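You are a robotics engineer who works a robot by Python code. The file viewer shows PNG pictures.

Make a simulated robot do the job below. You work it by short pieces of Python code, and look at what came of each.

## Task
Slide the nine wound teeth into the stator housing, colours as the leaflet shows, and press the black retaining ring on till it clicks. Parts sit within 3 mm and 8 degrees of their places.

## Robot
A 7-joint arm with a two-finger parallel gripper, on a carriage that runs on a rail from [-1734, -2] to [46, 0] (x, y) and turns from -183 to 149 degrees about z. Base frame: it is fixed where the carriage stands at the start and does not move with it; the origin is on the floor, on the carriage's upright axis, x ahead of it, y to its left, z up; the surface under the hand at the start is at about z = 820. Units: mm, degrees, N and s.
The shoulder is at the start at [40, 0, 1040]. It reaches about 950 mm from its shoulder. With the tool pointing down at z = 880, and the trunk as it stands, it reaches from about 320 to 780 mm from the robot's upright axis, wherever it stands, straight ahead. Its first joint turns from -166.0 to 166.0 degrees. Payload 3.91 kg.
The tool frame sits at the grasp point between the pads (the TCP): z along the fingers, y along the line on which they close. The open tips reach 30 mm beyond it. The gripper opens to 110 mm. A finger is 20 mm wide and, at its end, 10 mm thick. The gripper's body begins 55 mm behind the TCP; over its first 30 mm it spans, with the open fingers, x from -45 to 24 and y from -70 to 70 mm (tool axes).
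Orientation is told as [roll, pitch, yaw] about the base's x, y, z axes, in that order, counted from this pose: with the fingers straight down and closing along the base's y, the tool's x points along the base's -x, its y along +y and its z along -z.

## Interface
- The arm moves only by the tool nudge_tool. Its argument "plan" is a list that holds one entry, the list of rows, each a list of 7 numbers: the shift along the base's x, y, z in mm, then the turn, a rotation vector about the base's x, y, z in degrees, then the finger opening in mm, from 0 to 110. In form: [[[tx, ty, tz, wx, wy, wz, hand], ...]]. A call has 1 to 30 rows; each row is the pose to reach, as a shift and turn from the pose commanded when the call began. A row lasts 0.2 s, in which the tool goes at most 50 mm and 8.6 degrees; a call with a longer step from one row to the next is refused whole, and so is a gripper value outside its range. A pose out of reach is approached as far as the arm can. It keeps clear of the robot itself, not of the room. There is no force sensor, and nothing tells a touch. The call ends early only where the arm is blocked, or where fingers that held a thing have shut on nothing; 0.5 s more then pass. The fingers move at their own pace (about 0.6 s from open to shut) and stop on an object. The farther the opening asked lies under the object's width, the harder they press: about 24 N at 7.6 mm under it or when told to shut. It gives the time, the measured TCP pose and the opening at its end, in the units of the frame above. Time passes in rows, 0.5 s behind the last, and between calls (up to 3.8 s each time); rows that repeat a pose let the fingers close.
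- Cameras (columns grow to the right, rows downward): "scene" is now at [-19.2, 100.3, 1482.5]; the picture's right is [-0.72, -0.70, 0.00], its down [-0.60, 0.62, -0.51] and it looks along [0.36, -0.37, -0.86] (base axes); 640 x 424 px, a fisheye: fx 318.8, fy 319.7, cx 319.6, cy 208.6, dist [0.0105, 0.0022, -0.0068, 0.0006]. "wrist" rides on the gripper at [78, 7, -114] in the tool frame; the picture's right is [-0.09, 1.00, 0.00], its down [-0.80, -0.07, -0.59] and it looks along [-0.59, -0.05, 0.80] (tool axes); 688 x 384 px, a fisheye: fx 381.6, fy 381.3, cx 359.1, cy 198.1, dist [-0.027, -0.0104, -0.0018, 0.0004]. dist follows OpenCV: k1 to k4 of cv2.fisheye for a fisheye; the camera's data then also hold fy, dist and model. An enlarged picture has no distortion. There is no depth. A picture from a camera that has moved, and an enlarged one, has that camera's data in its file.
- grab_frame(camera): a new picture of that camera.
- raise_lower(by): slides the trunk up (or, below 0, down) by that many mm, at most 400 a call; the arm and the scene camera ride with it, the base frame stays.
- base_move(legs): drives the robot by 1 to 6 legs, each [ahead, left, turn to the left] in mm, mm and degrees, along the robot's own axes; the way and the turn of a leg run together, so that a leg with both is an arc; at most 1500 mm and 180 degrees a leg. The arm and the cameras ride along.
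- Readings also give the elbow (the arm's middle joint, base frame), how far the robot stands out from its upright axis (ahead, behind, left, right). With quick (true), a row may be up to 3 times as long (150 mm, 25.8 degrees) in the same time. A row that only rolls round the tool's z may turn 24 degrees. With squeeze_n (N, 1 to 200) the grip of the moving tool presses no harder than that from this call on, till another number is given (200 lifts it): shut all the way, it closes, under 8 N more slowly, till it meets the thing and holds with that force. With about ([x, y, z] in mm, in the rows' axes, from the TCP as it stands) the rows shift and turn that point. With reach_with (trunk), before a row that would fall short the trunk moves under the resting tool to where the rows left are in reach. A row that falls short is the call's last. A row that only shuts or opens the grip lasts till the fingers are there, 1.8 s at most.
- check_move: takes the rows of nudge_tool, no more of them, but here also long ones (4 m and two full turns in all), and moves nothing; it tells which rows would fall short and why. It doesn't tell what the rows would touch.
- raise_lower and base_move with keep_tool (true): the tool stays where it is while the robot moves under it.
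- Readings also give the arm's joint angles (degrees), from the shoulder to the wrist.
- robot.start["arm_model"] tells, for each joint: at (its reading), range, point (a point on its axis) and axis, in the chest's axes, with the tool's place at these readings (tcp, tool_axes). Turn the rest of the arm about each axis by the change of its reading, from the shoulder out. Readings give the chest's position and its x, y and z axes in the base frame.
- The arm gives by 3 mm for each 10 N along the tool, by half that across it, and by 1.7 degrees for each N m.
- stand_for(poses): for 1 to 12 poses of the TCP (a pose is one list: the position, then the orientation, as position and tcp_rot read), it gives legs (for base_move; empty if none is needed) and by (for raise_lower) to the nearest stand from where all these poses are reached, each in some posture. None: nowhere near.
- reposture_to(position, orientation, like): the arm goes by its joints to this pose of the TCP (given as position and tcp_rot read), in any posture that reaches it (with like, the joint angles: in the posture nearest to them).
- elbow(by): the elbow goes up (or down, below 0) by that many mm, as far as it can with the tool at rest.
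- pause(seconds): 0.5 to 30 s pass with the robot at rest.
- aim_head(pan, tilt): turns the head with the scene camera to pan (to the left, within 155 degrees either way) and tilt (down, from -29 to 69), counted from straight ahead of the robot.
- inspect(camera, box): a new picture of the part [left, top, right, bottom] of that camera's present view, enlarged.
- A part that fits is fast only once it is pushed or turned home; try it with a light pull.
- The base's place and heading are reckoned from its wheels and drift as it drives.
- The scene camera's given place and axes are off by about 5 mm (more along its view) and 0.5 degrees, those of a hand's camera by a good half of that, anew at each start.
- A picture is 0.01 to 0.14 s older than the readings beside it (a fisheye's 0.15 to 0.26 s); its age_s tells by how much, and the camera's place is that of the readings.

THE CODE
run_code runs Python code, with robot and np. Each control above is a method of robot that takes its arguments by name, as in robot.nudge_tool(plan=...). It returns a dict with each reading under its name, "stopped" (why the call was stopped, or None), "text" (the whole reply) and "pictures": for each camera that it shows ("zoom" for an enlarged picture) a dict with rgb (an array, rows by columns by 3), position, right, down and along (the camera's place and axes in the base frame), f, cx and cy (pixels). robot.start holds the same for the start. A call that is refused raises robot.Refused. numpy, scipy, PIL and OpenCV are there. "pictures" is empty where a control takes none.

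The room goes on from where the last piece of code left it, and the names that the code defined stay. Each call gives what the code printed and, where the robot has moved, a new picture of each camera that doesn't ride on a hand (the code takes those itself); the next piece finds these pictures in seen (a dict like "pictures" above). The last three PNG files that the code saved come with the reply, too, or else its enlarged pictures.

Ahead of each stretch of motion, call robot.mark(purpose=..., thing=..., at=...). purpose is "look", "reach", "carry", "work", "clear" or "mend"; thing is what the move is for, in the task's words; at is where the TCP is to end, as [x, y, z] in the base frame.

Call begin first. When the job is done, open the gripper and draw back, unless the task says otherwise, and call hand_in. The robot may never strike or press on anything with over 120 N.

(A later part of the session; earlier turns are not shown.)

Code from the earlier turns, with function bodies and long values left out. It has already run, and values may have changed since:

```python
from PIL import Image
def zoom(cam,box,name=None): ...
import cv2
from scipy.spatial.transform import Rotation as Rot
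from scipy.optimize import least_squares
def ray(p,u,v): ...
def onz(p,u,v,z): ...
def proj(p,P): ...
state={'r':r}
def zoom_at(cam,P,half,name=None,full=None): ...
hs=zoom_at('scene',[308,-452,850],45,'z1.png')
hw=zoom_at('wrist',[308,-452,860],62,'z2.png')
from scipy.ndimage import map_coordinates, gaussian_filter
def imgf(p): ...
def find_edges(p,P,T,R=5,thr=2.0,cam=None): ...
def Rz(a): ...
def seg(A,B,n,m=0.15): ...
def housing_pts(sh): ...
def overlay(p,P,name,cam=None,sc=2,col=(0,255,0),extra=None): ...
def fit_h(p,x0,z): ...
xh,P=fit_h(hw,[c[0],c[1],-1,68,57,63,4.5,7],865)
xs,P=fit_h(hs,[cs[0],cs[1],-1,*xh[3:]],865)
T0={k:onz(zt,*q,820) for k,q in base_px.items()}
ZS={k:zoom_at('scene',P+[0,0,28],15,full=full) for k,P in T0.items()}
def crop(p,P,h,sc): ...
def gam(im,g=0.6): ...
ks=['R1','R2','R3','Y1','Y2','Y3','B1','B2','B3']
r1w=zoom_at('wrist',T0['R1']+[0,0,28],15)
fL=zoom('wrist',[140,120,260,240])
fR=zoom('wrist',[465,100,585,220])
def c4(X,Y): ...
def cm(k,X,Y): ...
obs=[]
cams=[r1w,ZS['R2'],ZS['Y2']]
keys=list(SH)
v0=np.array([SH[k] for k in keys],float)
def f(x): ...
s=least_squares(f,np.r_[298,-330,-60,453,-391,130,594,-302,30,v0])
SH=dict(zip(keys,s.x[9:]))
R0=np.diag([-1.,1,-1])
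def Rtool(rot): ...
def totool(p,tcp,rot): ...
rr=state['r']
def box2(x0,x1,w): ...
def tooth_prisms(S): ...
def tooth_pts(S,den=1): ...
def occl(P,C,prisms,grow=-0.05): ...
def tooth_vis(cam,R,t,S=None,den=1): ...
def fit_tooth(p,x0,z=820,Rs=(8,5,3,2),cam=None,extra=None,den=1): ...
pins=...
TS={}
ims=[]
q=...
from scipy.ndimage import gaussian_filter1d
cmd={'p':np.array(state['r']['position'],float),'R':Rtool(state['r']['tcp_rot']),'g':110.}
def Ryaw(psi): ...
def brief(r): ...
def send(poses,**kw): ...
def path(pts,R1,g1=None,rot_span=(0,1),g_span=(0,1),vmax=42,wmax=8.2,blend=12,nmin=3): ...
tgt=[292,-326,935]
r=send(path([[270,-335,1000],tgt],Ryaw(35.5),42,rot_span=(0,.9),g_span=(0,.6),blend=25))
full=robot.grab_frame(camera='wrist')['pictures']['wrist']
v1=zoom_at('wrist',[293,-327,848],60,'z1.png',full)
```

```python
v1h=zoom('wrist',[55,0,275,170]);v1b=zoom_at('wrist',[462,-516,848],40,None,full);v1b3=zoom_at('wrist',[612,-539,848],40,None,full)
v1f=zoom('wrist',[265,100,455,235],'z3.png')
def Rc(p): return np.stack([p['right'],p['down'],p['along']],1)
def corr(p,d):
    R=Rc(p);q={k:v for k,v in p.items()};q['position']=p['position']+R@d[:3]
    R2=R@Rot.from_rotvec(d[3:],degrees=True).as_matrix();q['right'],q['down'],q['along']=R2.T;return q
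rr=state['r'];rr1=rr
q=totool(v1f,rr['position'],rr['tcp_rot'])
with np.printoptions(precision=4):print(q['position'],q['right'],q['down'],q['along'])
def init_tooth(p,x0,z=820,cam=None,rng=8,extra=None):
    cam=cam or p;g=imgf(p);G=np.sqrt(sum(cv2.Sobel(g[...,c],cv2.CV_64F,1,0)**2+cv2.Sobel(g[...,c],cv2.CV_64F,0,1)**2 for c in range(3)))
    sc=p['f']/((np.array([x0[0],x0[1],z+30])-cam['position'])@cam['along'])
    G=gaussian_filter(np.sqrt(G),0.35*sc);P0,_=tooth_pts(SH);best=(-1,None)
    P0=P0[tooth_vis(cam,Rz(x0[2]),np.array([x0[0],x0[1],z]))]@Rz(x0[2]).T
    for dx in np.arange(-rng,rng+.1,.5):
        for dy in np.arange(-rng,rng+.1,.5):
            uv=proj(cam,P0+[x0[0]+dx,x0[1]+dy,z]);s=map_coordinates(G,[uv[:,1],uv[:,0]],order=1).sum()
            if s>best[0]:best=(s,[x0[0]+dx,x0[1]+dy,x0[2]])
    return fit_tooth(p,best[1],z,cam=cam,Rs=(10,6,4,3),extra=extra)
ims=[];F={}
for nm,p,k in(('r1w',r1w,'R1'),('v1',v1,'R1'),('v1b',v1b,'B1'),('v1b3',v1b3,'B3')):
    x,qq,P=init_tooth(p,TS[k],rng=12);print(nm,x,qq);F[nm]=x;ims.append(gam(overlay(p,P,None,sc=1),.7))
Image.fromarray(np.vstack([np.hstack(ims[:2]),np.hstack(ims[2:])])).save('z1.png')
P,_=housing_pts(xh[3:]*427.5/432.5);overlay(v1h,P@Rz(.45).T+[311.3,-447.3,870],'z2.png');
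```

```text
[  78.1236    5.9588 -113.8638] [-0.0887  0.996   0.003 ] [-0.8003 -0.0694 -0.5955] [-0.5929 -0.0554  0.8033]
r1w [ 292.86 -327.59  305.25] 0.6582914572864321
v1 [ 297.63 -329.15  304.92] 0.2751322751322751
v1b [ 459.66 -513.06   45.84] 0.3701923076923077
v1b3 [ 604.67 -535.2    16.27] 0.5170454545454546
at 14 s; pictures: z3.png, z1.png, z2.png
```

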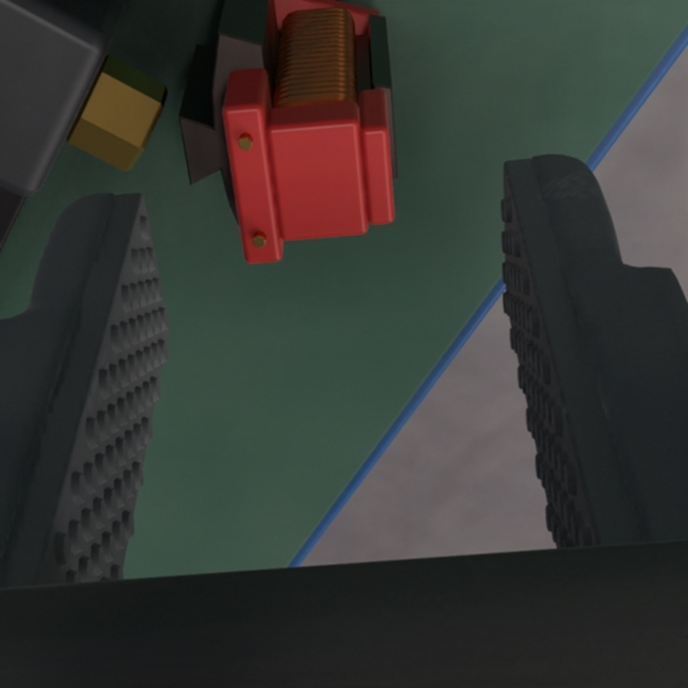

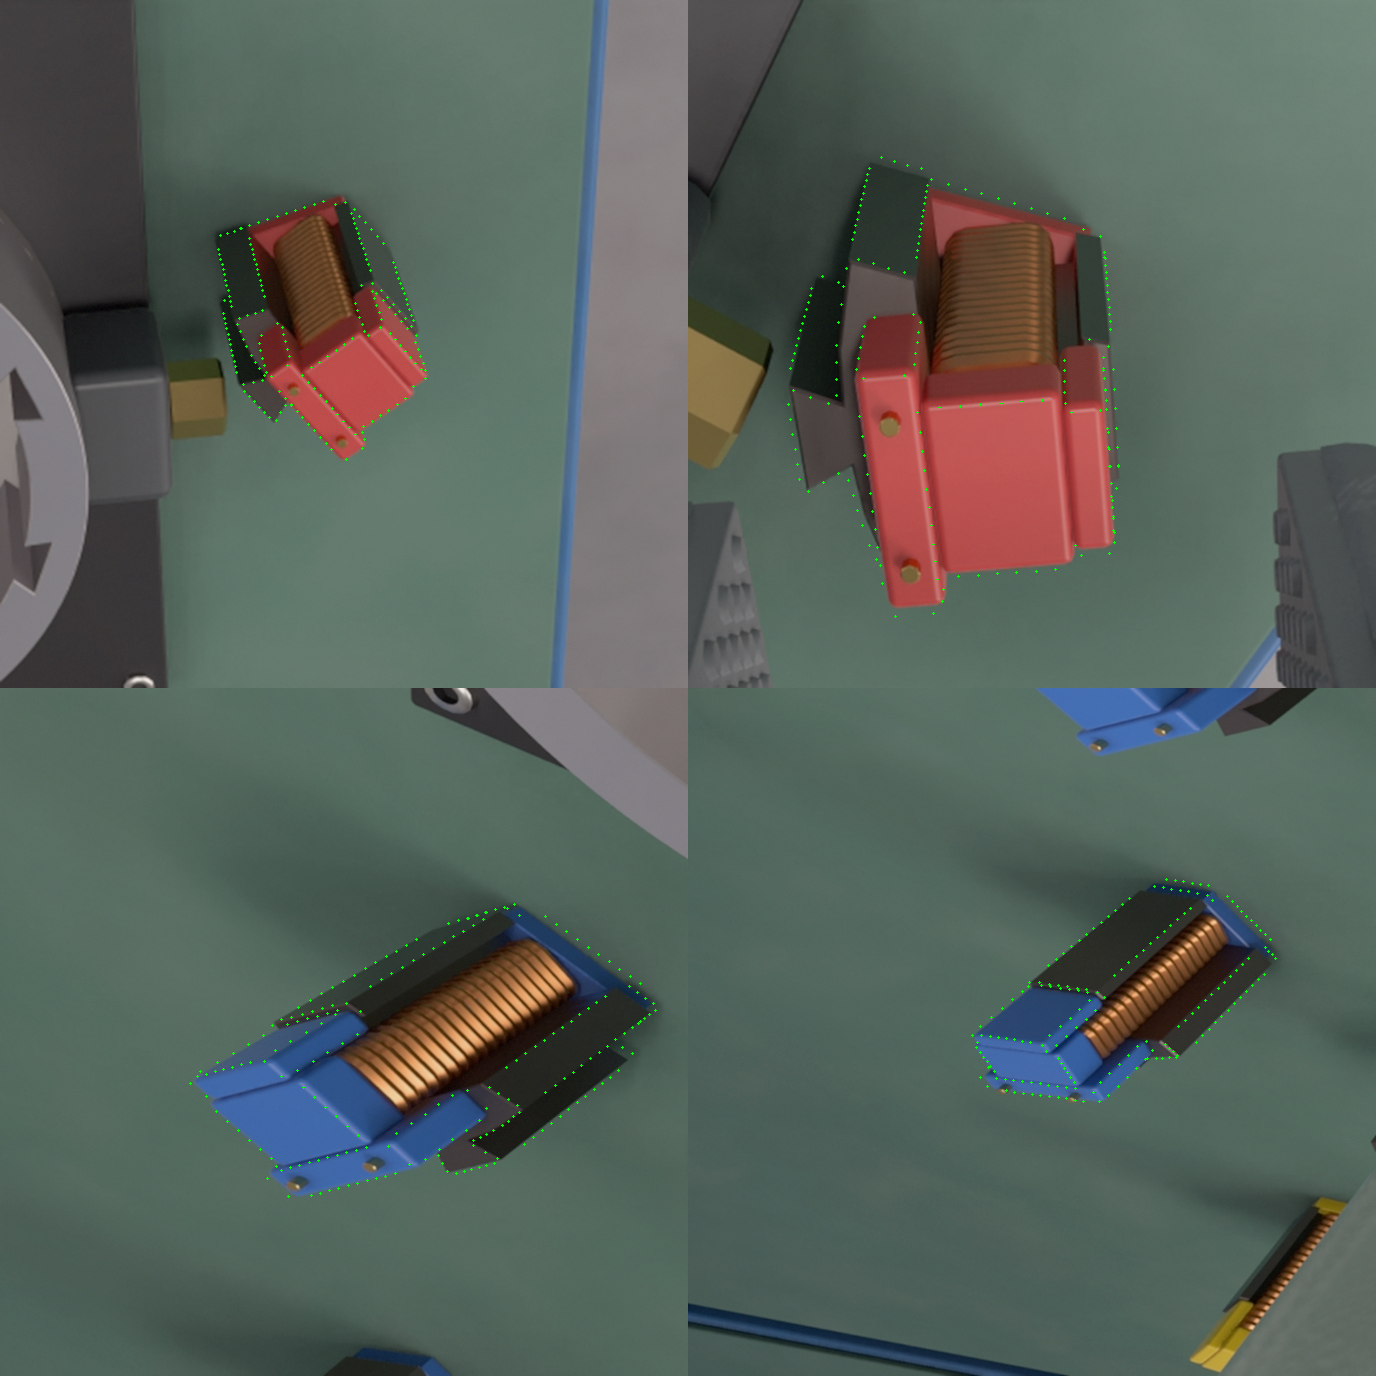

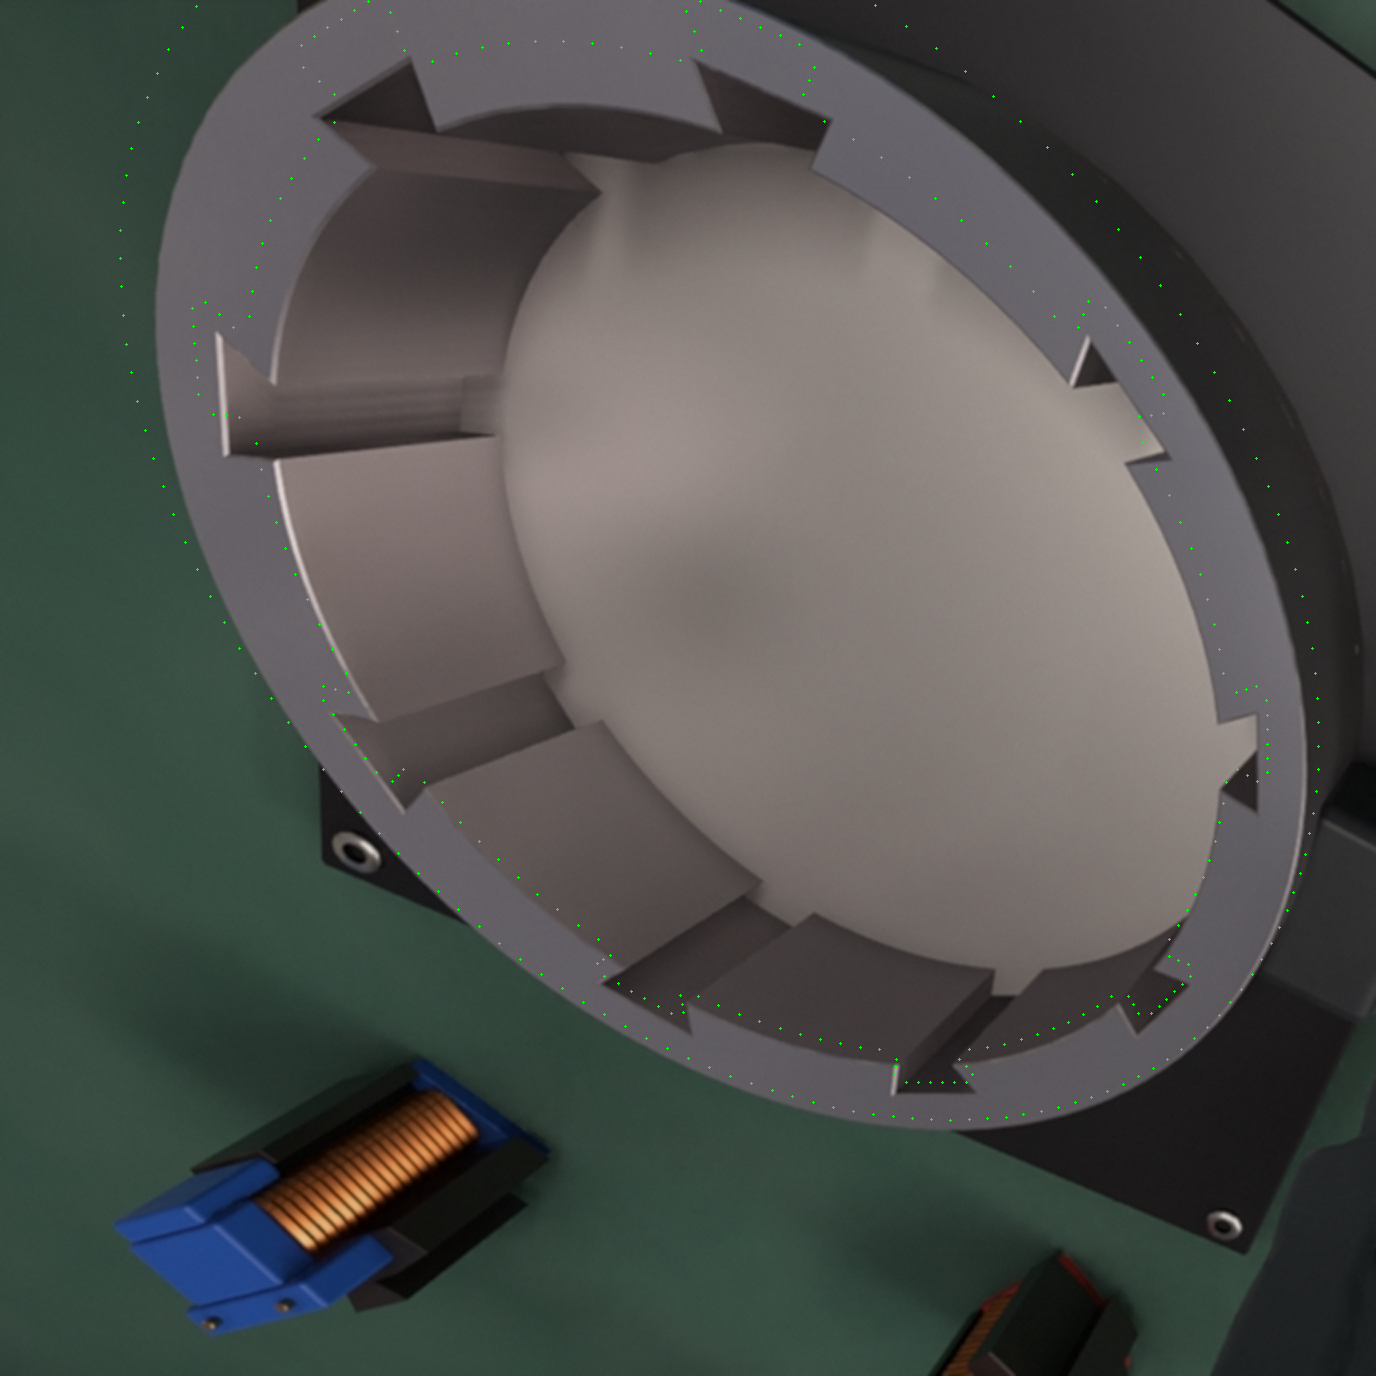

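```python
HS=xh[3:].copy()
def free_fit(p,kind,x0,Rs=(14,10,6,4,3),cam=None,extra=None):
    cam=cam or p;x=np.array(x0,float);P0,T_=tooth_pts(SH) if kind=='t' else housing_pts(HS)
    for R_ in Rs:
        R=Rz(x[3]);t=x[:3];v=tooth_vis(cam,R,t) if kind=='t' else np.ones(len(P0),bool)
        if extra: v&=~extra(P0@R.T+t)
        ok,tg,n,st=find_edges(p,P0@R.T+t,T_@R.T,R_,cam=cam);ok&=v
        s=least_squares(lambda x:((proj(cam,P0[ok]@Rz(x[3]).T+x[:3])-tg[ok])*n[ok]).sum(1),x,loss='soft_l1',f_scale=R_/6);x=s.x
    return x,(ok,tg,n),np.median(abs(s.fun))
# init housing in v1h by hand-picked slot centres
pp=[(362/2,88/2,230),(221/2,395/2,270),(367/2,762/2,310),(647/2,1010/2,350),(935/2,1094/2,30),(1257/2,763/2,110)]
s=least_squares(lambda x:np.concatenate([proj(v1h,Rz(a+x[3])@[HS[2],0,0]+x[:3])[0]-[u,v] for u,v,a in pp]),[313,-447,865,0]);print(s.x)
V=[]  # (picture, object, view id)
for p,o,vid,x0 in [(hw,'H',0,[*xh[:2],865,xh[2]]),(v1h,'H',1,s.x),(hs,'H','s',[*xs[:2],865,xs[2]]),(r1w,'R1',0,[*F['r1w'][:2],820,F['r1w'][2]]),(v1,'R1',1,[*F['v1'][:2],820,F['v1'][2]]),(v1b,'B1',1,[*F['v1b'][:2],820,F['v1b'][2]]),(v1b3,'B3',1,[*F['v1b3'][:2],820,F['v1b3'][2]])]+[(ZS[k],k,'s',[*TS[k][:2],820,TS[k][2]]) for k in ks]:
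    x,c,e=free_fit(p,'h' if o=='H' else 't',x0,Rs=(3,2) if vid=='s' else (14,10,6,4,3) if vid==1 else (5,3));print(o,vid,x,round(e,2));V.append(dict(p=p,o=o,vid=vid,c=c))
PAR=dict(cw=np.zeros(6),cs=np.zeros(6),H=np.array([315,-448,862,.45]),HS=HS.copy(),zt=np.array([814.]),SH=np.array(list(SH.values())),fw=np.array([9.4,0.]))
for k in ks:PAR[k]=TS[k].copy()
PAR['v0']=np.zeros(6);PAR['v1']=np.zeros(6)
SHK=list(SH);SH0=PAR['SH'].copy()
r0=dict(position=hw['tcp'],tcp_rot=hw['rot'])
FO=[(totool(fL,hw['tcp'],hw['rot']),-55.1,1,(529,128)),(totool(fL,hw['tcp'],hw['rot']),-55.1,-1,(588,302)),(totool(fR,hw['tcp'],hw['rot']),55.1,1,(94,140)),(totool(fR,hw['tcp'],hw['rot']),55.1,-1,(73,318)),
    (totool(v1f,rr1['position'],rr1['tcp_rot']),-21,1,(141,192.5)),(totool(v1f,rr1['position'],rr1['tcp_rot']),21,1,(503.5,160.5))]
def camof(v,PAR):
    if v['vid']=='s': return corr(v['p'],PAR['cs'])
    return corr(v['p'],PAR['cw']+PAR['v%d'%v['vid']])
def objpose(v,PAR):
    o=v['o']
    if o=='H': return Rz(PAR['H'][3]),PAR['H'][:3]
    if len(PAR[o])==6: return Rot.from_rotvec(np.r_[PAR[o][4:],0],degrees=True).as_matrix()@Rz(PAR[o][3]),PAR[o][:3]
    return Rz(PAR[o][2]),np.r_[PAR[o][:2],PAR['zt']]
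def bundle(free,redetect=None):
    global SH,HS
    if redetect:
        for v in V:
            cam=camof(v,PAR);R,t=objpose(v,PAR);P0,T_=housing_pts(HS) if v['o']=='H' else tooth_pts(SH)
            ok,tg,n,st=find_edges(v['p'],P0@R.T+t,T_@R.T,redetect if v['vid']!='s' else 2,cam=cam)
            if v['o']!='H': ok&=tooth_vis(cam,R,t)
            if 'mask' in v: ok&=v['mask']
            v['c']=(ok,tg,n)
    sz=np.cumsum([0]+[len(PAR[k]) for k in free])
    def un(x):
        D=dict(PAR);D.update({k:x[sz[i]:sz[i+1]] for i,k in enumerate(free)});return D
    def f(x,parts=False):
        D=un(x);Ph=housing_pts(D['HS'])[0];Pt=tooth_pts(dict(zip(SHK,D['SH'])))[0];res=[]
        for v in V:
            ok,tg,n=v['c'];R,t=objpose(v,D);P=(Ph if v['o']=='H' else Pt)[ok]
            e=((proj(camof(v,D),P@R.T+t)-tg[ok])*n[ok]).sum(1);res.append(e if parts else np.sign(e)*np.sqrt(2*(np.sqrt(1+(e/.7)**2)-1))*.7)
        res.append(np.concatenate([proj(corr(p,D['cw']),[sx*D['fw'][0],y+np.sign(y)*D['fw'][1],30])[0]-q for p,y,sx,q in FO])/2.5)
        if parts: return res
        res+=[D['cw']/[3,3,3,.3,.3,.3],D['cs']/[5,5,8,.5,.5,.5],(D['SH']-SH0)/1.0,[D['fw'][1]/1.]]
        res+=[D[k]/[.15,.15,.15,.03,.03,.03] for k in D if k[0]=='v']
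        return np.concatenate(res)
    s=least_squares(f,np.concatenate([PAR[k] for k in free]),max_nfev=15);PAR.update(un(s.x))
    SH=dict(zip(SHK,PAR['SH']));HS=PAR['HS']
    print([round(float(np.median(abs(e))),2) for e in f(s.x,True)])
import time;t0=time.time()
bundle(list(PAR));bundle(list(PAR),4)
for k in PAR:print(k,PAR[k])
print({k:round(float(v),2) for k,v in SH.items()},time.time()-t0)
```

```text
[ 317.76 -448.71  863.98    0.33]
H 0 [ 314.57 -447.87  865.01    0.47] 0.29
H 1 [ 318.02 -448.92  863.39    0.28] 0.38
H s [ 316.28 -448.99  869.42    0.42] 0.39
R1 0 [ 291.54 -327.91  822.13  305.26] 0.57
R1 1 [ 298.89 -328.55  816.19  305.5 ] 1.08
B1 1 [ 464.92 -516.31  816.06   44.98] 0.8
B3 1 [ 616.25 -540.18  814.63   17.  ] 0.66
R1 s [ 297.36 -323.95  824.09  306.08] 0.55
R2 s [ 453.94 -391.64  824.39  132.61] 0.45
R3 s [ 652.76 -447.99  822.85  177.74] 0.6
Y1 s [ 258.94 -580.3   821.99  288.47] 0.44
Y2 s [ 586.88 -300.61  825.93   24.14] 0.61
Y3 s [ 777.44 -490.07  822.47   70.7 ] 0.43
B1 s [ 463.79 -511.84  825.08   45.6 ] 0.51
B2 s [ 524.67 -409.69  824.88   57.68] 0.51
B3 s [ 610.73 -531.92  827.74   17.36] 0.48
[0.27, 0.24, 0.4, 0.2, 0.53, 0.4, 0.33, 0.3, 0.31, 0.29, 0.35, 0.28, 0.3, 0.35, 0.31, 0.29, 0.62]
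[0.27, 0.22, 0.36, 0.16, 0.46, 0.4, 0.23, 0.29, 0.27, 0.28, 0.29, 0.26, 0.24, 0.27, 0.29, 0.26, 0.59]
cw [ 2.1   3.19 -0.56 -0.04  0.06  0.38]
cs [-3.09  2.77 -4.3  -0.09 -0.09  0.41]
H [ 319.37 -446.15  863.44    0.03]
HS [68.97 57.17 62.26  4.32  6.7 ]
zt [811.15]
SH [12.01  5.64 12.83  3.99  7.76  9.28 54.41 54.28 54.46 49.   38.3   4.17  4.05  6.29 16.54 13.01 18.97 15.99  3.46 21.33  6.16 13.28  2.62  7.81
  8.45 12.01  7.73 12.11 16.2 ]
fw [9.51 0.6 ]
R1 [ 302.26 -323.73  305.42]
R2 [ 461.88 -393.88  132.35]
R3 [ 664.02 -451.75  177.3 ]
Y1 [ 261.51 -581.66  287.78]
Y2 [ 599.54 -302.86   23.77]
Y3 [ 790.89 -495.23   70.04]
B1 [ 471.52 -517.16   44.82]
B2 [ 534.36 -413.3    57.14]
B3 [ 623.67 -540.91   16.77]
v0 [-0.07 -0.19  0.04  0.03 -0.04  0.03]
v1 [-0.02  0.2  -0.03 -0.03  0.03 -0.03]
{'g': 12.01, 't1': 5.64, 'w1': 12.83, 't2': 3.99, 'w2': 7.76, 'w3': 9.28, 'H': 54.41, 'H2': 54.28, 'H3': 54.46, 'hm': 49.0, 'hc': 38.3, 'hb': 4.17, 'hd': 4.05, 'yi': 6.29, 'yw1': 16.54, 'yo': 13.01, 'yw2': 18.97, 'xn': 15.99, 'an': 3.46, 'xb': 21.33, 'bw': 6.16, 'sx': 13.28, 'st': 2.62, 'sw1': 7.81, 'sw2': 8.45, 'bx': 12.01, 'bw1': 7.73, 'bo': 12.11, 'bw2': 16.2} 7.738256216049194
at 14 s; pictures: none, as the robot has not moved
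```

```python
def tri(L):
    A=np.zeros((3,3));b=np.zeros(3)
    for c,q in L:
        d=ray(c,*q);M=np.eye(3)-np.outer(d,d);A+=M;b+=M@c['position']
    return np.linalg.solve(A,b)
W=lambda p:corr(p,PAR['cw'])
for a,b in(((212,830),(77,368)),((225,988),(48,435))):
    P=tri([(W(r1w),c4(*a)),(W(v1),b)]);print(P,Rz(-PAR['R1'][2])@(P-[*PAR['R1'][:2],PAR['zt'][0]]))
v=V[4];R,t=objpose(v,PAR);cam=camof(v,PAR);P=tooth_pts(SH)[0][tooth_vis(cam,R,t)]@R.T+t
Image.fromarray(gam(overlay(v1,P,None,cam=cam),.6)).save('z1.png')
```

```text
[ 310.23 -347.4   845.82] [23.9  -7.23 34.68]
[ 316.33 -347.41  851.35] [27.45 -2.26 40.2 ]
at 14 s; pictures: z1.png
```

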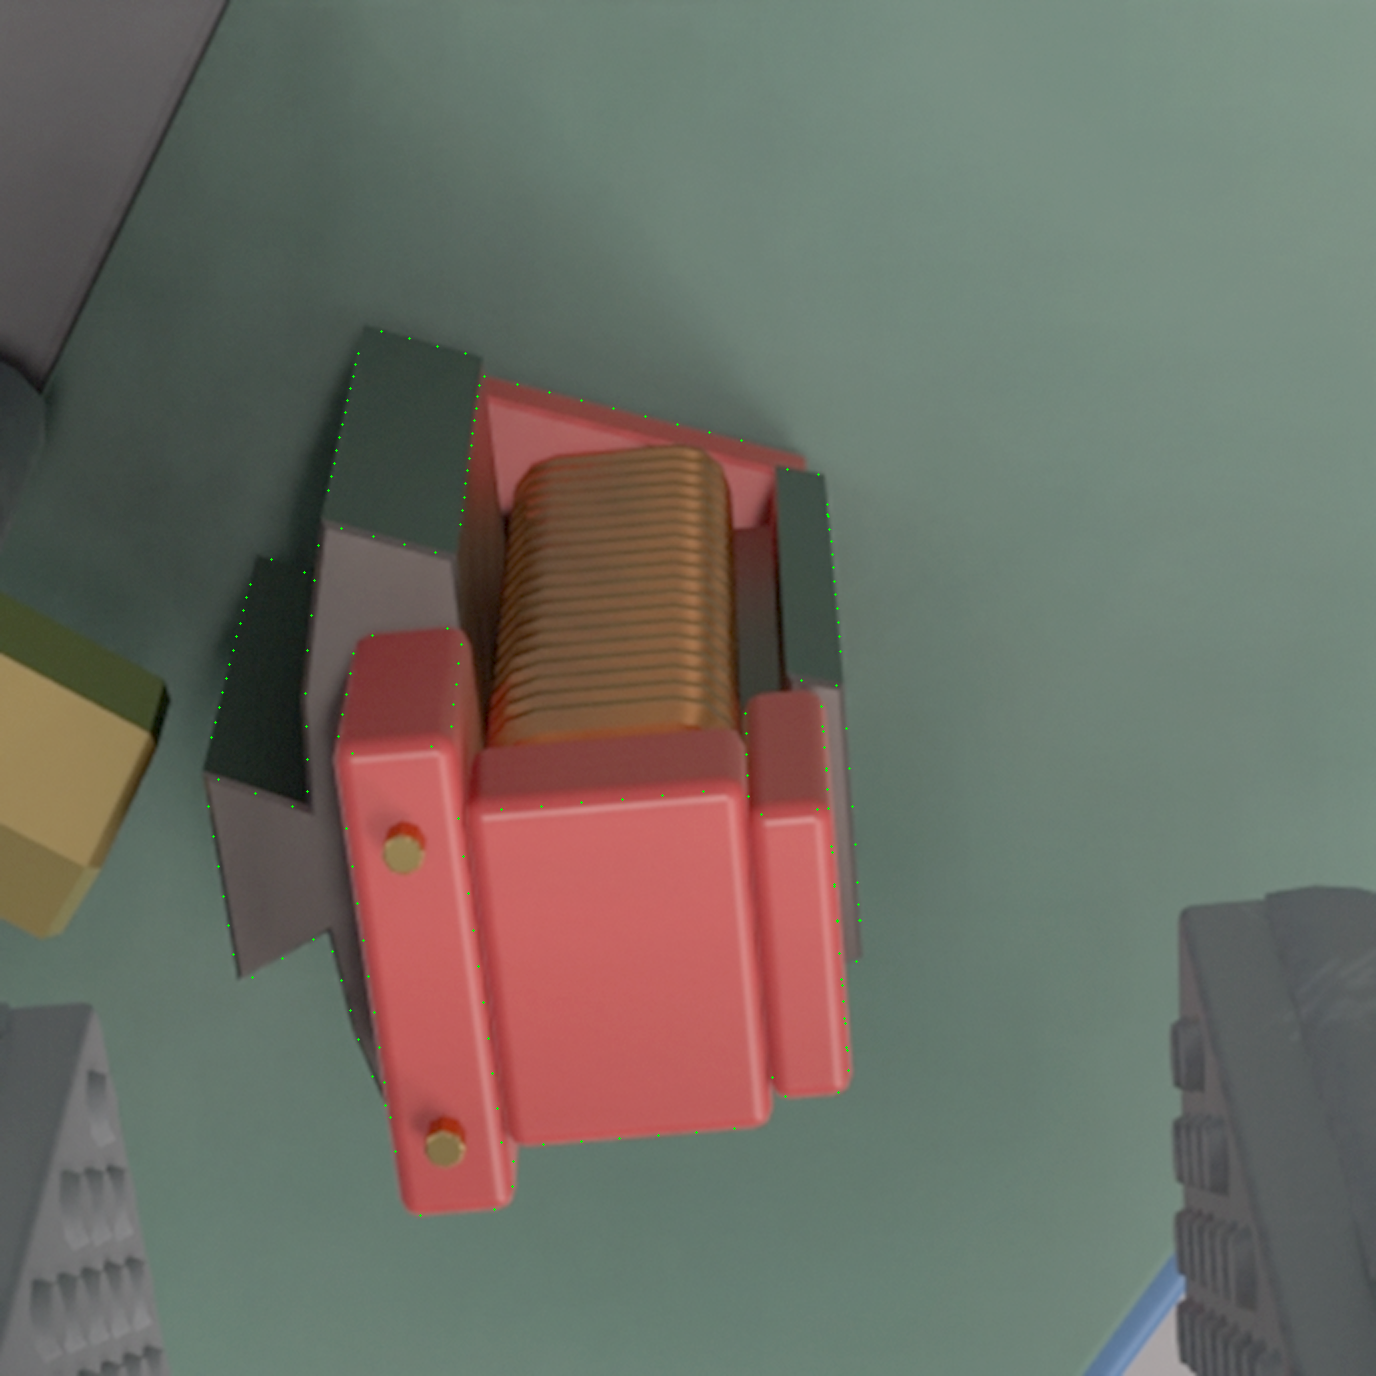

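```python
x=PAR['R1'];G=np.array([x[0],x[1],882.3])
ps=path([G+[0,0,22],G],Ryaw(x[2]+90-360),34,g_span=(0,.7),blend=5,vmax=25)
r=send(ps+[(G,ps[-1][1],0)])
def look():
    full=robot.grab_frame(camera='wrist')['pictures']['wrist'];rr=state['r'];q=totool(full,rr['position'],rr['tcp_rot'])
    LOG.append((q['position'],Rc(q),cmd['p'].copy(),cmd['R'].copy(),full['position'],Rc(full)));state['full']=full
    return full
LOG=[]
full=look();print(LOG[-1][0], totool(full,cmd['p'],Rot.from_matrix(cmd['R']@R0).as_euler('xyz',degrees=True))['position'])
v2=zoom_at('wrist',[x[0],x[1],840],75,None,full);Image.fromarray(gam(v2['rgb'],.7)).save('z1.png')
cam=camof(V[1],PAR)
for a,sg,q in((30,-1,(995/2,970/2)),(350,-1,(764/2,881/2))):
    Pn=Rz(a+PAR['H'][3])@[np.sqrt(HS[1]**2-HS[3]**2),sg*HS[3],0]+PAR['H'][:3]
    print(least_squares(lambda d:proj(cam,Pn-[0,0,d[0]])[0]-q,[38]).x)
```

```text
t 15.7 pos [302.1, -322.8, 887.7] rot [-0.5, 0.1, 35.6] grip 24.9 J [-15.5, 19.4, -5.2, 130.9, 3.3, 29.3, -89.0] chest 1040.1 stop None
[  79.1     6.3  -113.52] [  78.52    7.89 -119.  ]
[37.37]
[37.9]
at 16 s; pictures: scene, z1.png
```

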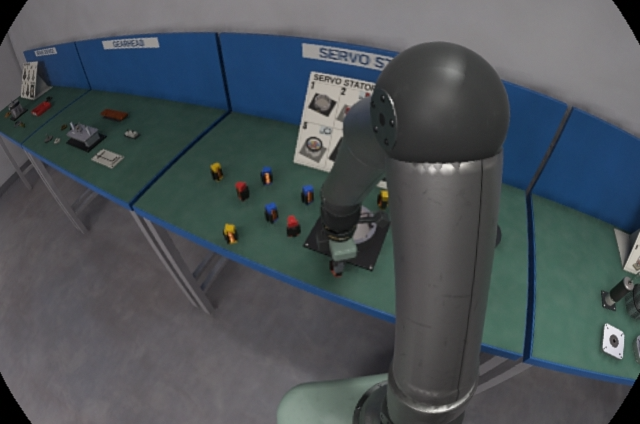

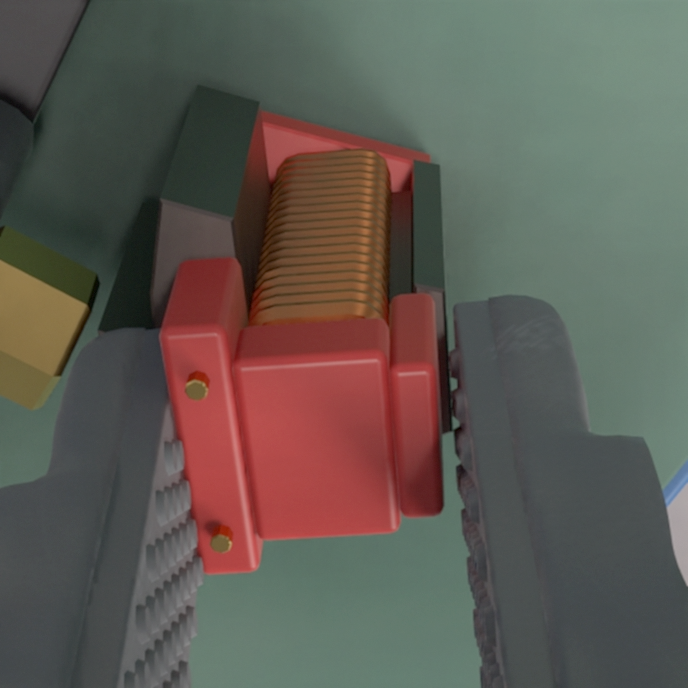

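```python
print(state['r']['text'])
full=look();print(LOG[-1][0],full['position'],LOG[-2][4])
v2=zoom_at('wrist',[x[0],x[1],840],75,None,full)
MP=np.array([78.45,6.2,-114.0]);MR=np.stack([[-0.0885,0.996,0.0026],[-0.8005,-0.0695,-0.5952],[-0.5927,-0.0548,0.8036]],1);MR=Rot.from_matrix(MR).as_matrix()
def toolpose(p):
    R=Rot.from_matrix(Rc(p)).as_matrix()@MR.T;return R,p['position']-R@MP
def finger_occ(p,w):
    R,t=toolpose(p);C=R.T@(W(p)['position']-t);h=w/2
    rect=lambda x0,x1,y0,y1:np.array([[x0,y0],[x1,y0],[x1,y1],[x0,y1]],float)
    pr=[(rect(-11,11,h,h+11.5),-55,30.7),(rect(-11,11,-h-11.5,-h),-55,30.7),(rect(-11,11,h,h+17),-55,16),(rect(-11,11,-h-17,-h),-55,16),(rect(-45,24,-70,70),-85,-54)]
    return lambda P:occl((P-t)@R,C,pr,0)
xx,c,e=free_fit(v2,'t',[x[0],x[1],811.2,x[2]],Rs=(20,14,10,6,4,3),cam=W(v2),extra=finger_occ(v2,24.9));print(xx,e)
R,t=toolpose(v2);print(t,R.T@(xx[:3]-t))
P=tooth_pts(SH)[0][c[0]]@Rz(xx[3]).T+xx[:3]
tips=np.array([[9.5,s*y,z] for s in(1,-1) for y in np.arange(13,23,1) for z in(30,)])@R.T+t
Image.fromarray(gam(overlay(v2,P,None,cam=W(v2),extra=[(tips,(255,0,255))]),.6)).save('z1.png')
zz=zoom_at('scene',[x[0],x[1],860],15);Image.fromarray(gam(cv2.resize(zz['rgb'][120:520,120:520],None,fx=3,fy=3,interpolation=cv2.INTER_CUBIC),.6)).save('z2.png')
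```

```text
clock: 15.7
position: [302.1, -322.8, 887.7]
tcp_rot: [-0.5, 0.1, 35.6]
grip_width: 24.9
joint angles: [-15.5, 19.4, -5.2, 130.9, 3.3, 29.3, -89.0]
elbow: [175.4, -151.5, 1385.9]
joints allow a turn about the tool's z of: [320.0, -150.0]
trunk travel left (down, up): [-485.0, 105.0]
robot x, y, heading: [47.0, -0.2, -61.2]
stands out: [465.0, 1062.0, 243.0, 1799.0]
chest position: [44.2, 0.8, 1040.1]
chest axes: [[0.483, -0.8756, 0.0006], [0.8756, 0.483, 0.0001], [-0.0004, 0.0005, 1.0]]
head pan, tilt: [-5.0, 48.0]
[  79.1     6.3  -113.52] [ 233.7 -362.8 1001.3] [ 233.7 -362.8 1001.3]
[ 300.39 -325.37  816.36  303.18] 1.1464909984740188
[ 301.45 -323.08  887.19] [ 2.05 -0.76 70.84]
at 16 s; pictures: z1.png, z2.png
```

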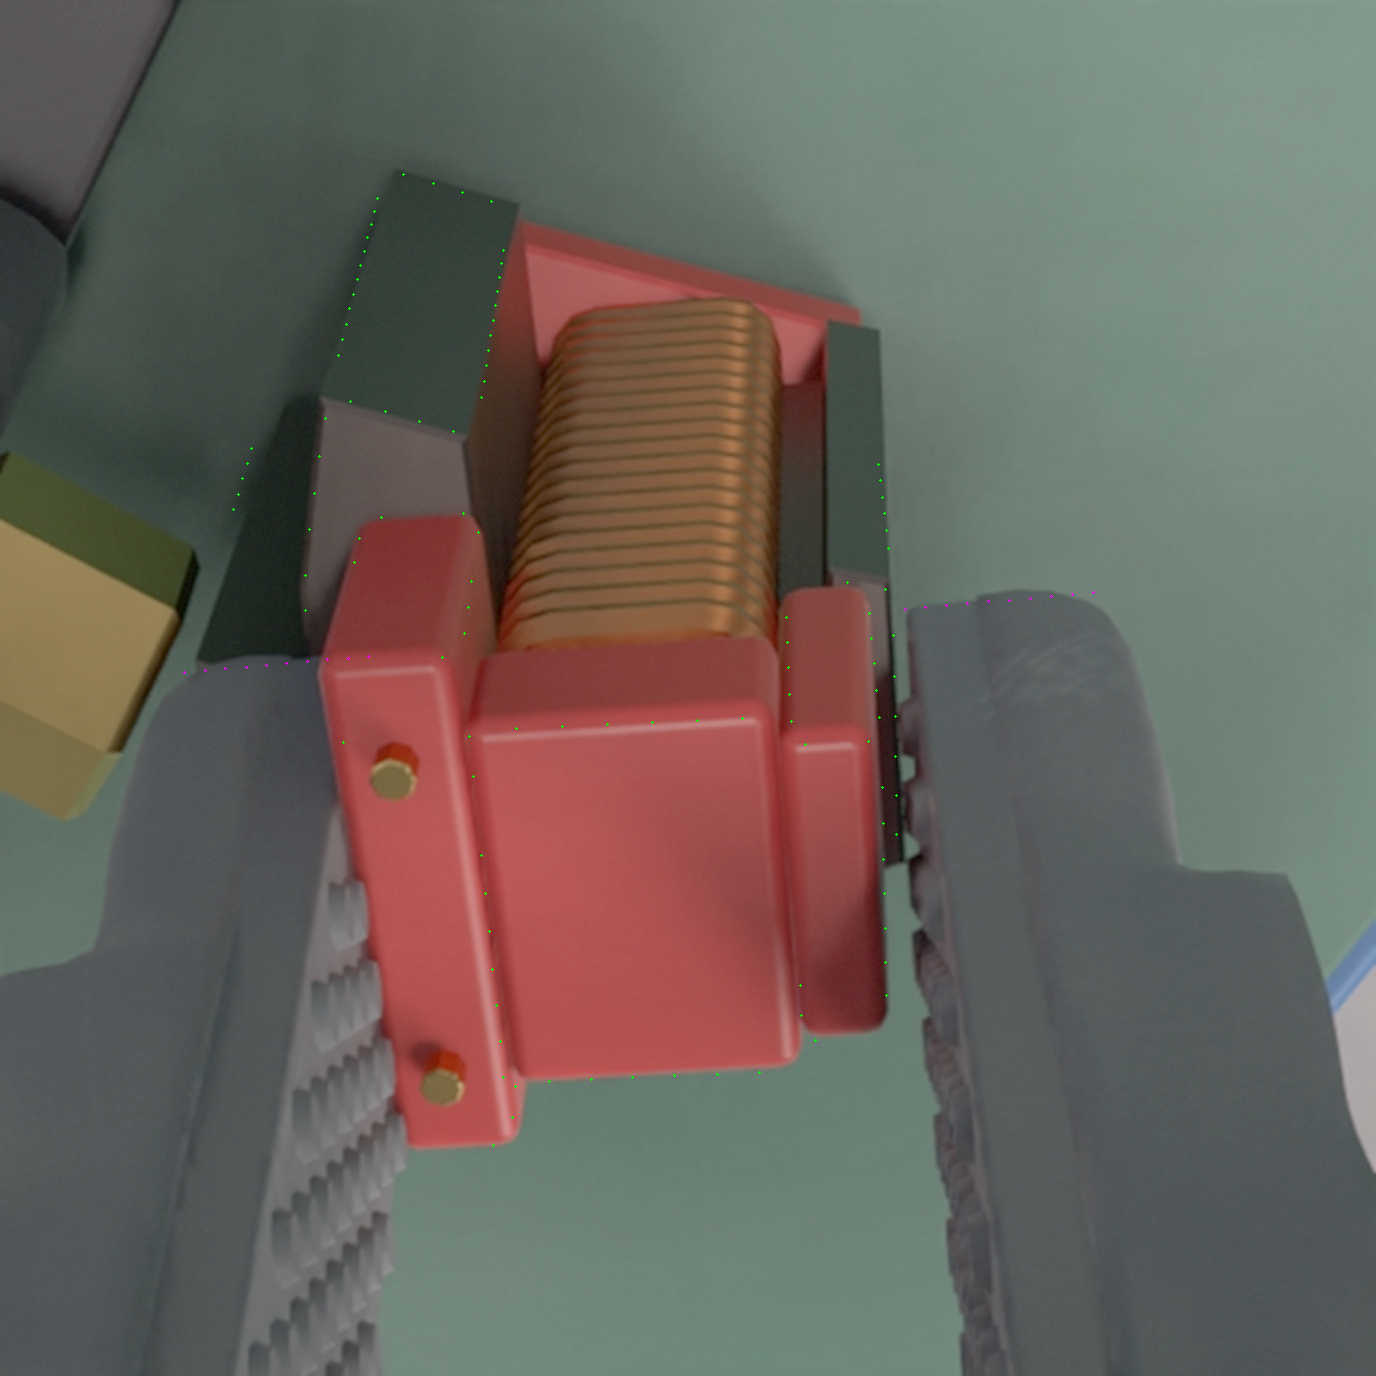

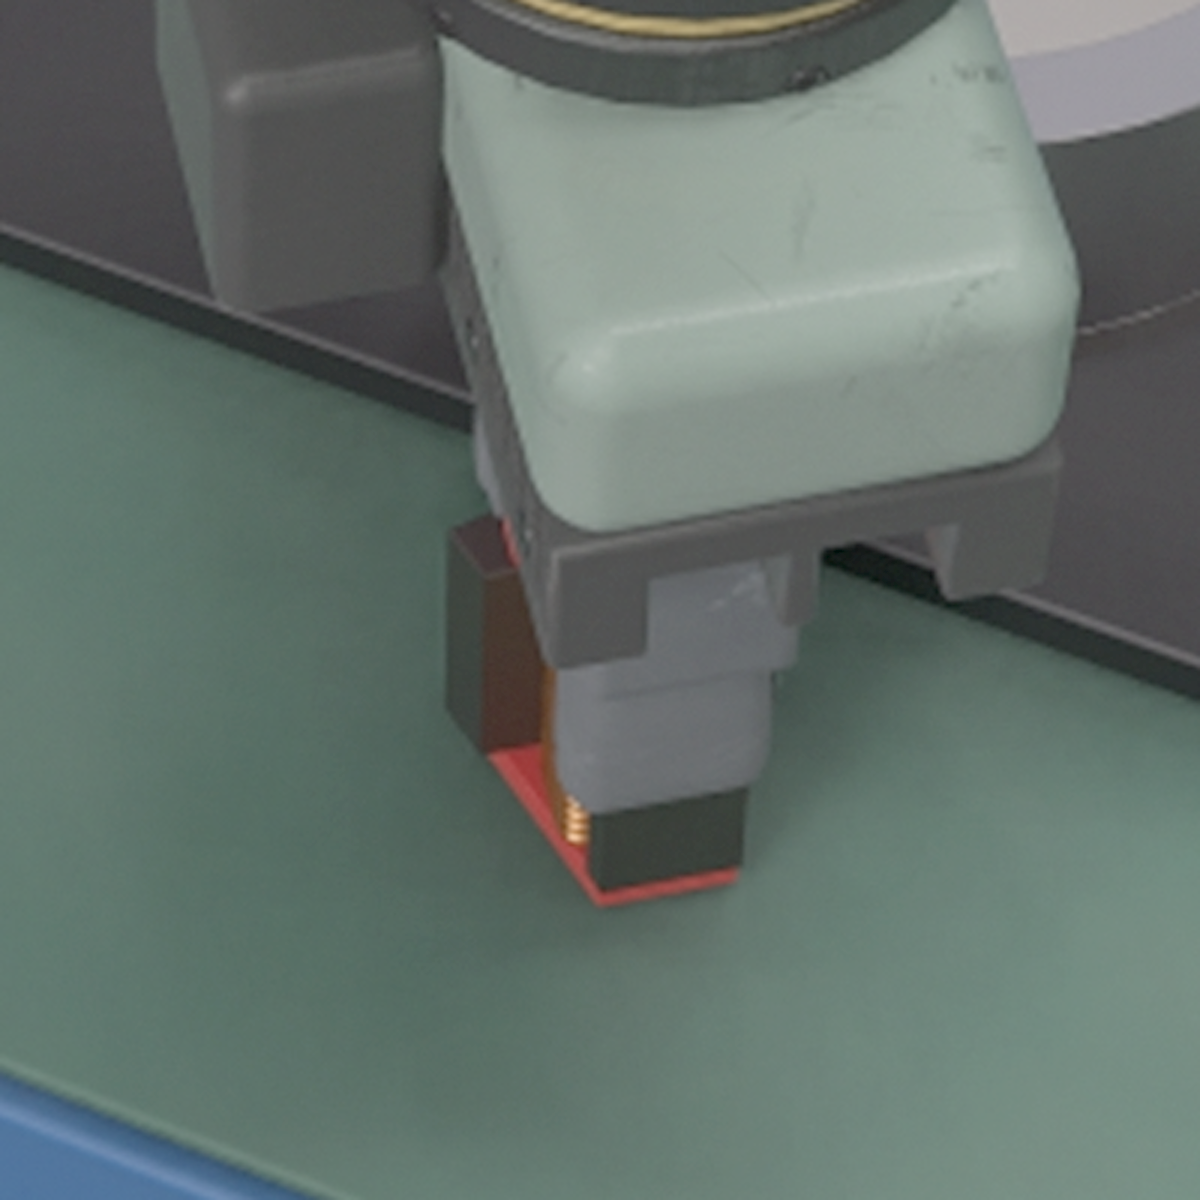

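```python
def pose6(x): return Rot.from_rotvec(np.r_[x[4:6],0],degrees=True).as_matrix()@Rz(x[3]),np.array(x[:3])
def fit6(p,x0,Rs=(10,6,4,3),extra=None,cam=None,tiltw=0.5,den=2):
    cam=cam or W(p);x=np.array(x0,float);P0,T_=tooth_pts(SH,den);xi=x.copy()
    for R_ in Rs:
        R,t=pose6(x);v=tooth_vis(cam,R,t,den=den)
        if extra: v&=~extra(P0@R.T+t)
        ok,tg,n,st=find_edges(p,P0@R.T+t,T_@R.T,R_,cam=cam,thr=1.5);ok&=v
        def f(x):
            R,t=pose6(x);return np.r_[((proj(cam,P0[ok]@R.T+t)-tg[ok])*n[ok]).sum(1),(x[4:]-xi[4:])*tiltw]
        s=least_squares(f,x,loss='soft_l1',f_scale=R_/6);x=s.x
    R,t=pose6(x)
    return x,(round(float(np.median(abs(s.fun))),2),round((abs(s.fun)<1.5).sum()/v.sum(),2)),P0[v]@R.T+t
pk=[('yo,-yw2,hb',(399,170)),('yi,-yw1,hb',(520,205)),('yo,-yw2,hc',(321,398)),('yi,-yw1,hc',(467,437)),('-sx,-sw1,hb',(880,330)),('-sx,-sw1,hc',(889,580)),('-sx,sw1,hc',(904,862)),('xb,-bw,hc',(196,661)),('xb,-bw,hd',(285,405)),('g,w1,H',(408,1150)),('-g,w2,H2',(888,1033))]
cam=W(v2)
def f(x):
    R,t=pose6(x);return np.concatenate([proj(cam,R@np.array(eval(e,{},SH))+t)[0]-((np.array(q)+.5)/2-.5) for e,q in pk])
s=least_squares(f,[302,-324,811,305,0,0]);print(s.x,np.std(s.fun))
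xx,e,P=fit6(v2,s.x,extra=finger_occ(v2,24.9));print(xx,e)
R,t=toolpose(v2);print(t,R.T@(xx[:3]-t))
Image.fromarray(gam(overlay(v2,P,None,cam=W(v2)),.6)).save('z1.png')
```

```text
[ 299.51 -324.33  815.88  305.43    1.22    1.16] 0.9954844305778139
[ 299.5  -324.59  816.07  305.15    0.92    1.18] (0.55, np.float64(0.76))
[ 301.45 -323.08  887.19] [ 2.33  0.39 71.12]
at 16 s; pictures: z1.png
```

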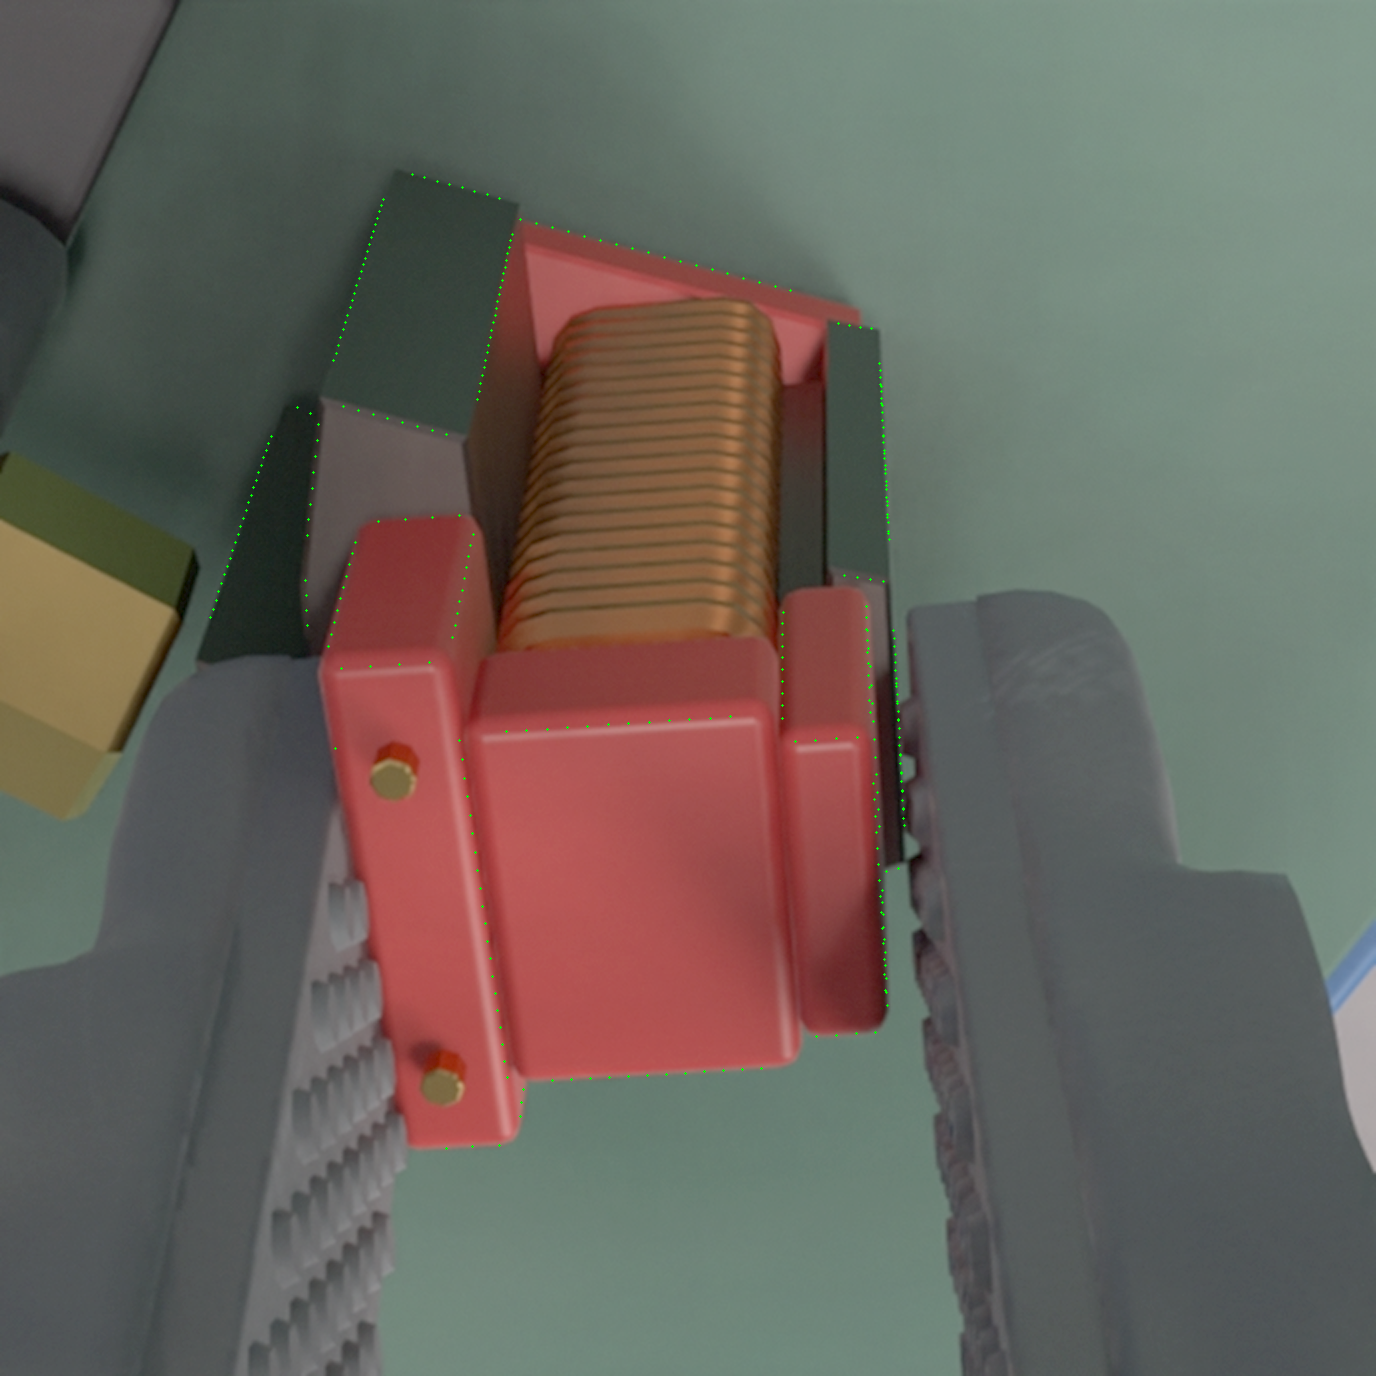

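```python
Image.fromarray(full['rgb']).resize((1376,768),Image.LANCZOS).save('w.png')
v2h=zoom('wrist',[20,0,240,200]);v2b=zoom_at('wrist',[471,-517,838],40,None,full);v2b3=zoom_at('wrist',[623,-541,838],40,None,full)
xx,c,e=free_fit(v2h,'h',PAR['H'],Rs=(25,14,10,6,4,3),cam=W(v2h));print(xx,e)
overlay(v2h,housing_pts(HS)[0]@Rz(PAR['H'][3]).T+PAR['H'][:3],'z1.png',cam=W(v2h))
for p,k in((v2b,'B1'),(v2b3,'B3')):
    x0,qq,P=init_tooth(p,PAR[k],811.2,cam=W(p),rng=12)
    xx,c,e=free_fit(p,'t',[x0[0],x0[1],811.2,x0[2]],Rs=(8,6,4,3),cam=W(p));print(k,PAR[k],x0,xx,e)
```

```text
[ 316.37 -446.47  867.86    0.03] 0.2277340011721151
B1 [ 471.52 -517.16   44.82] [ 473.85 -520.93   43.36] [ 468.47 -517.38  814.99   44.73] 0.3913056914909915
B3 [ 623.67 -540.91   16.77] [ 628.2  -544.2    18.45] [ 620.38 -540.97  814.53   16.6 ] 0.2742255470408563
at 16 s; pictures: w.png, z1.png
```

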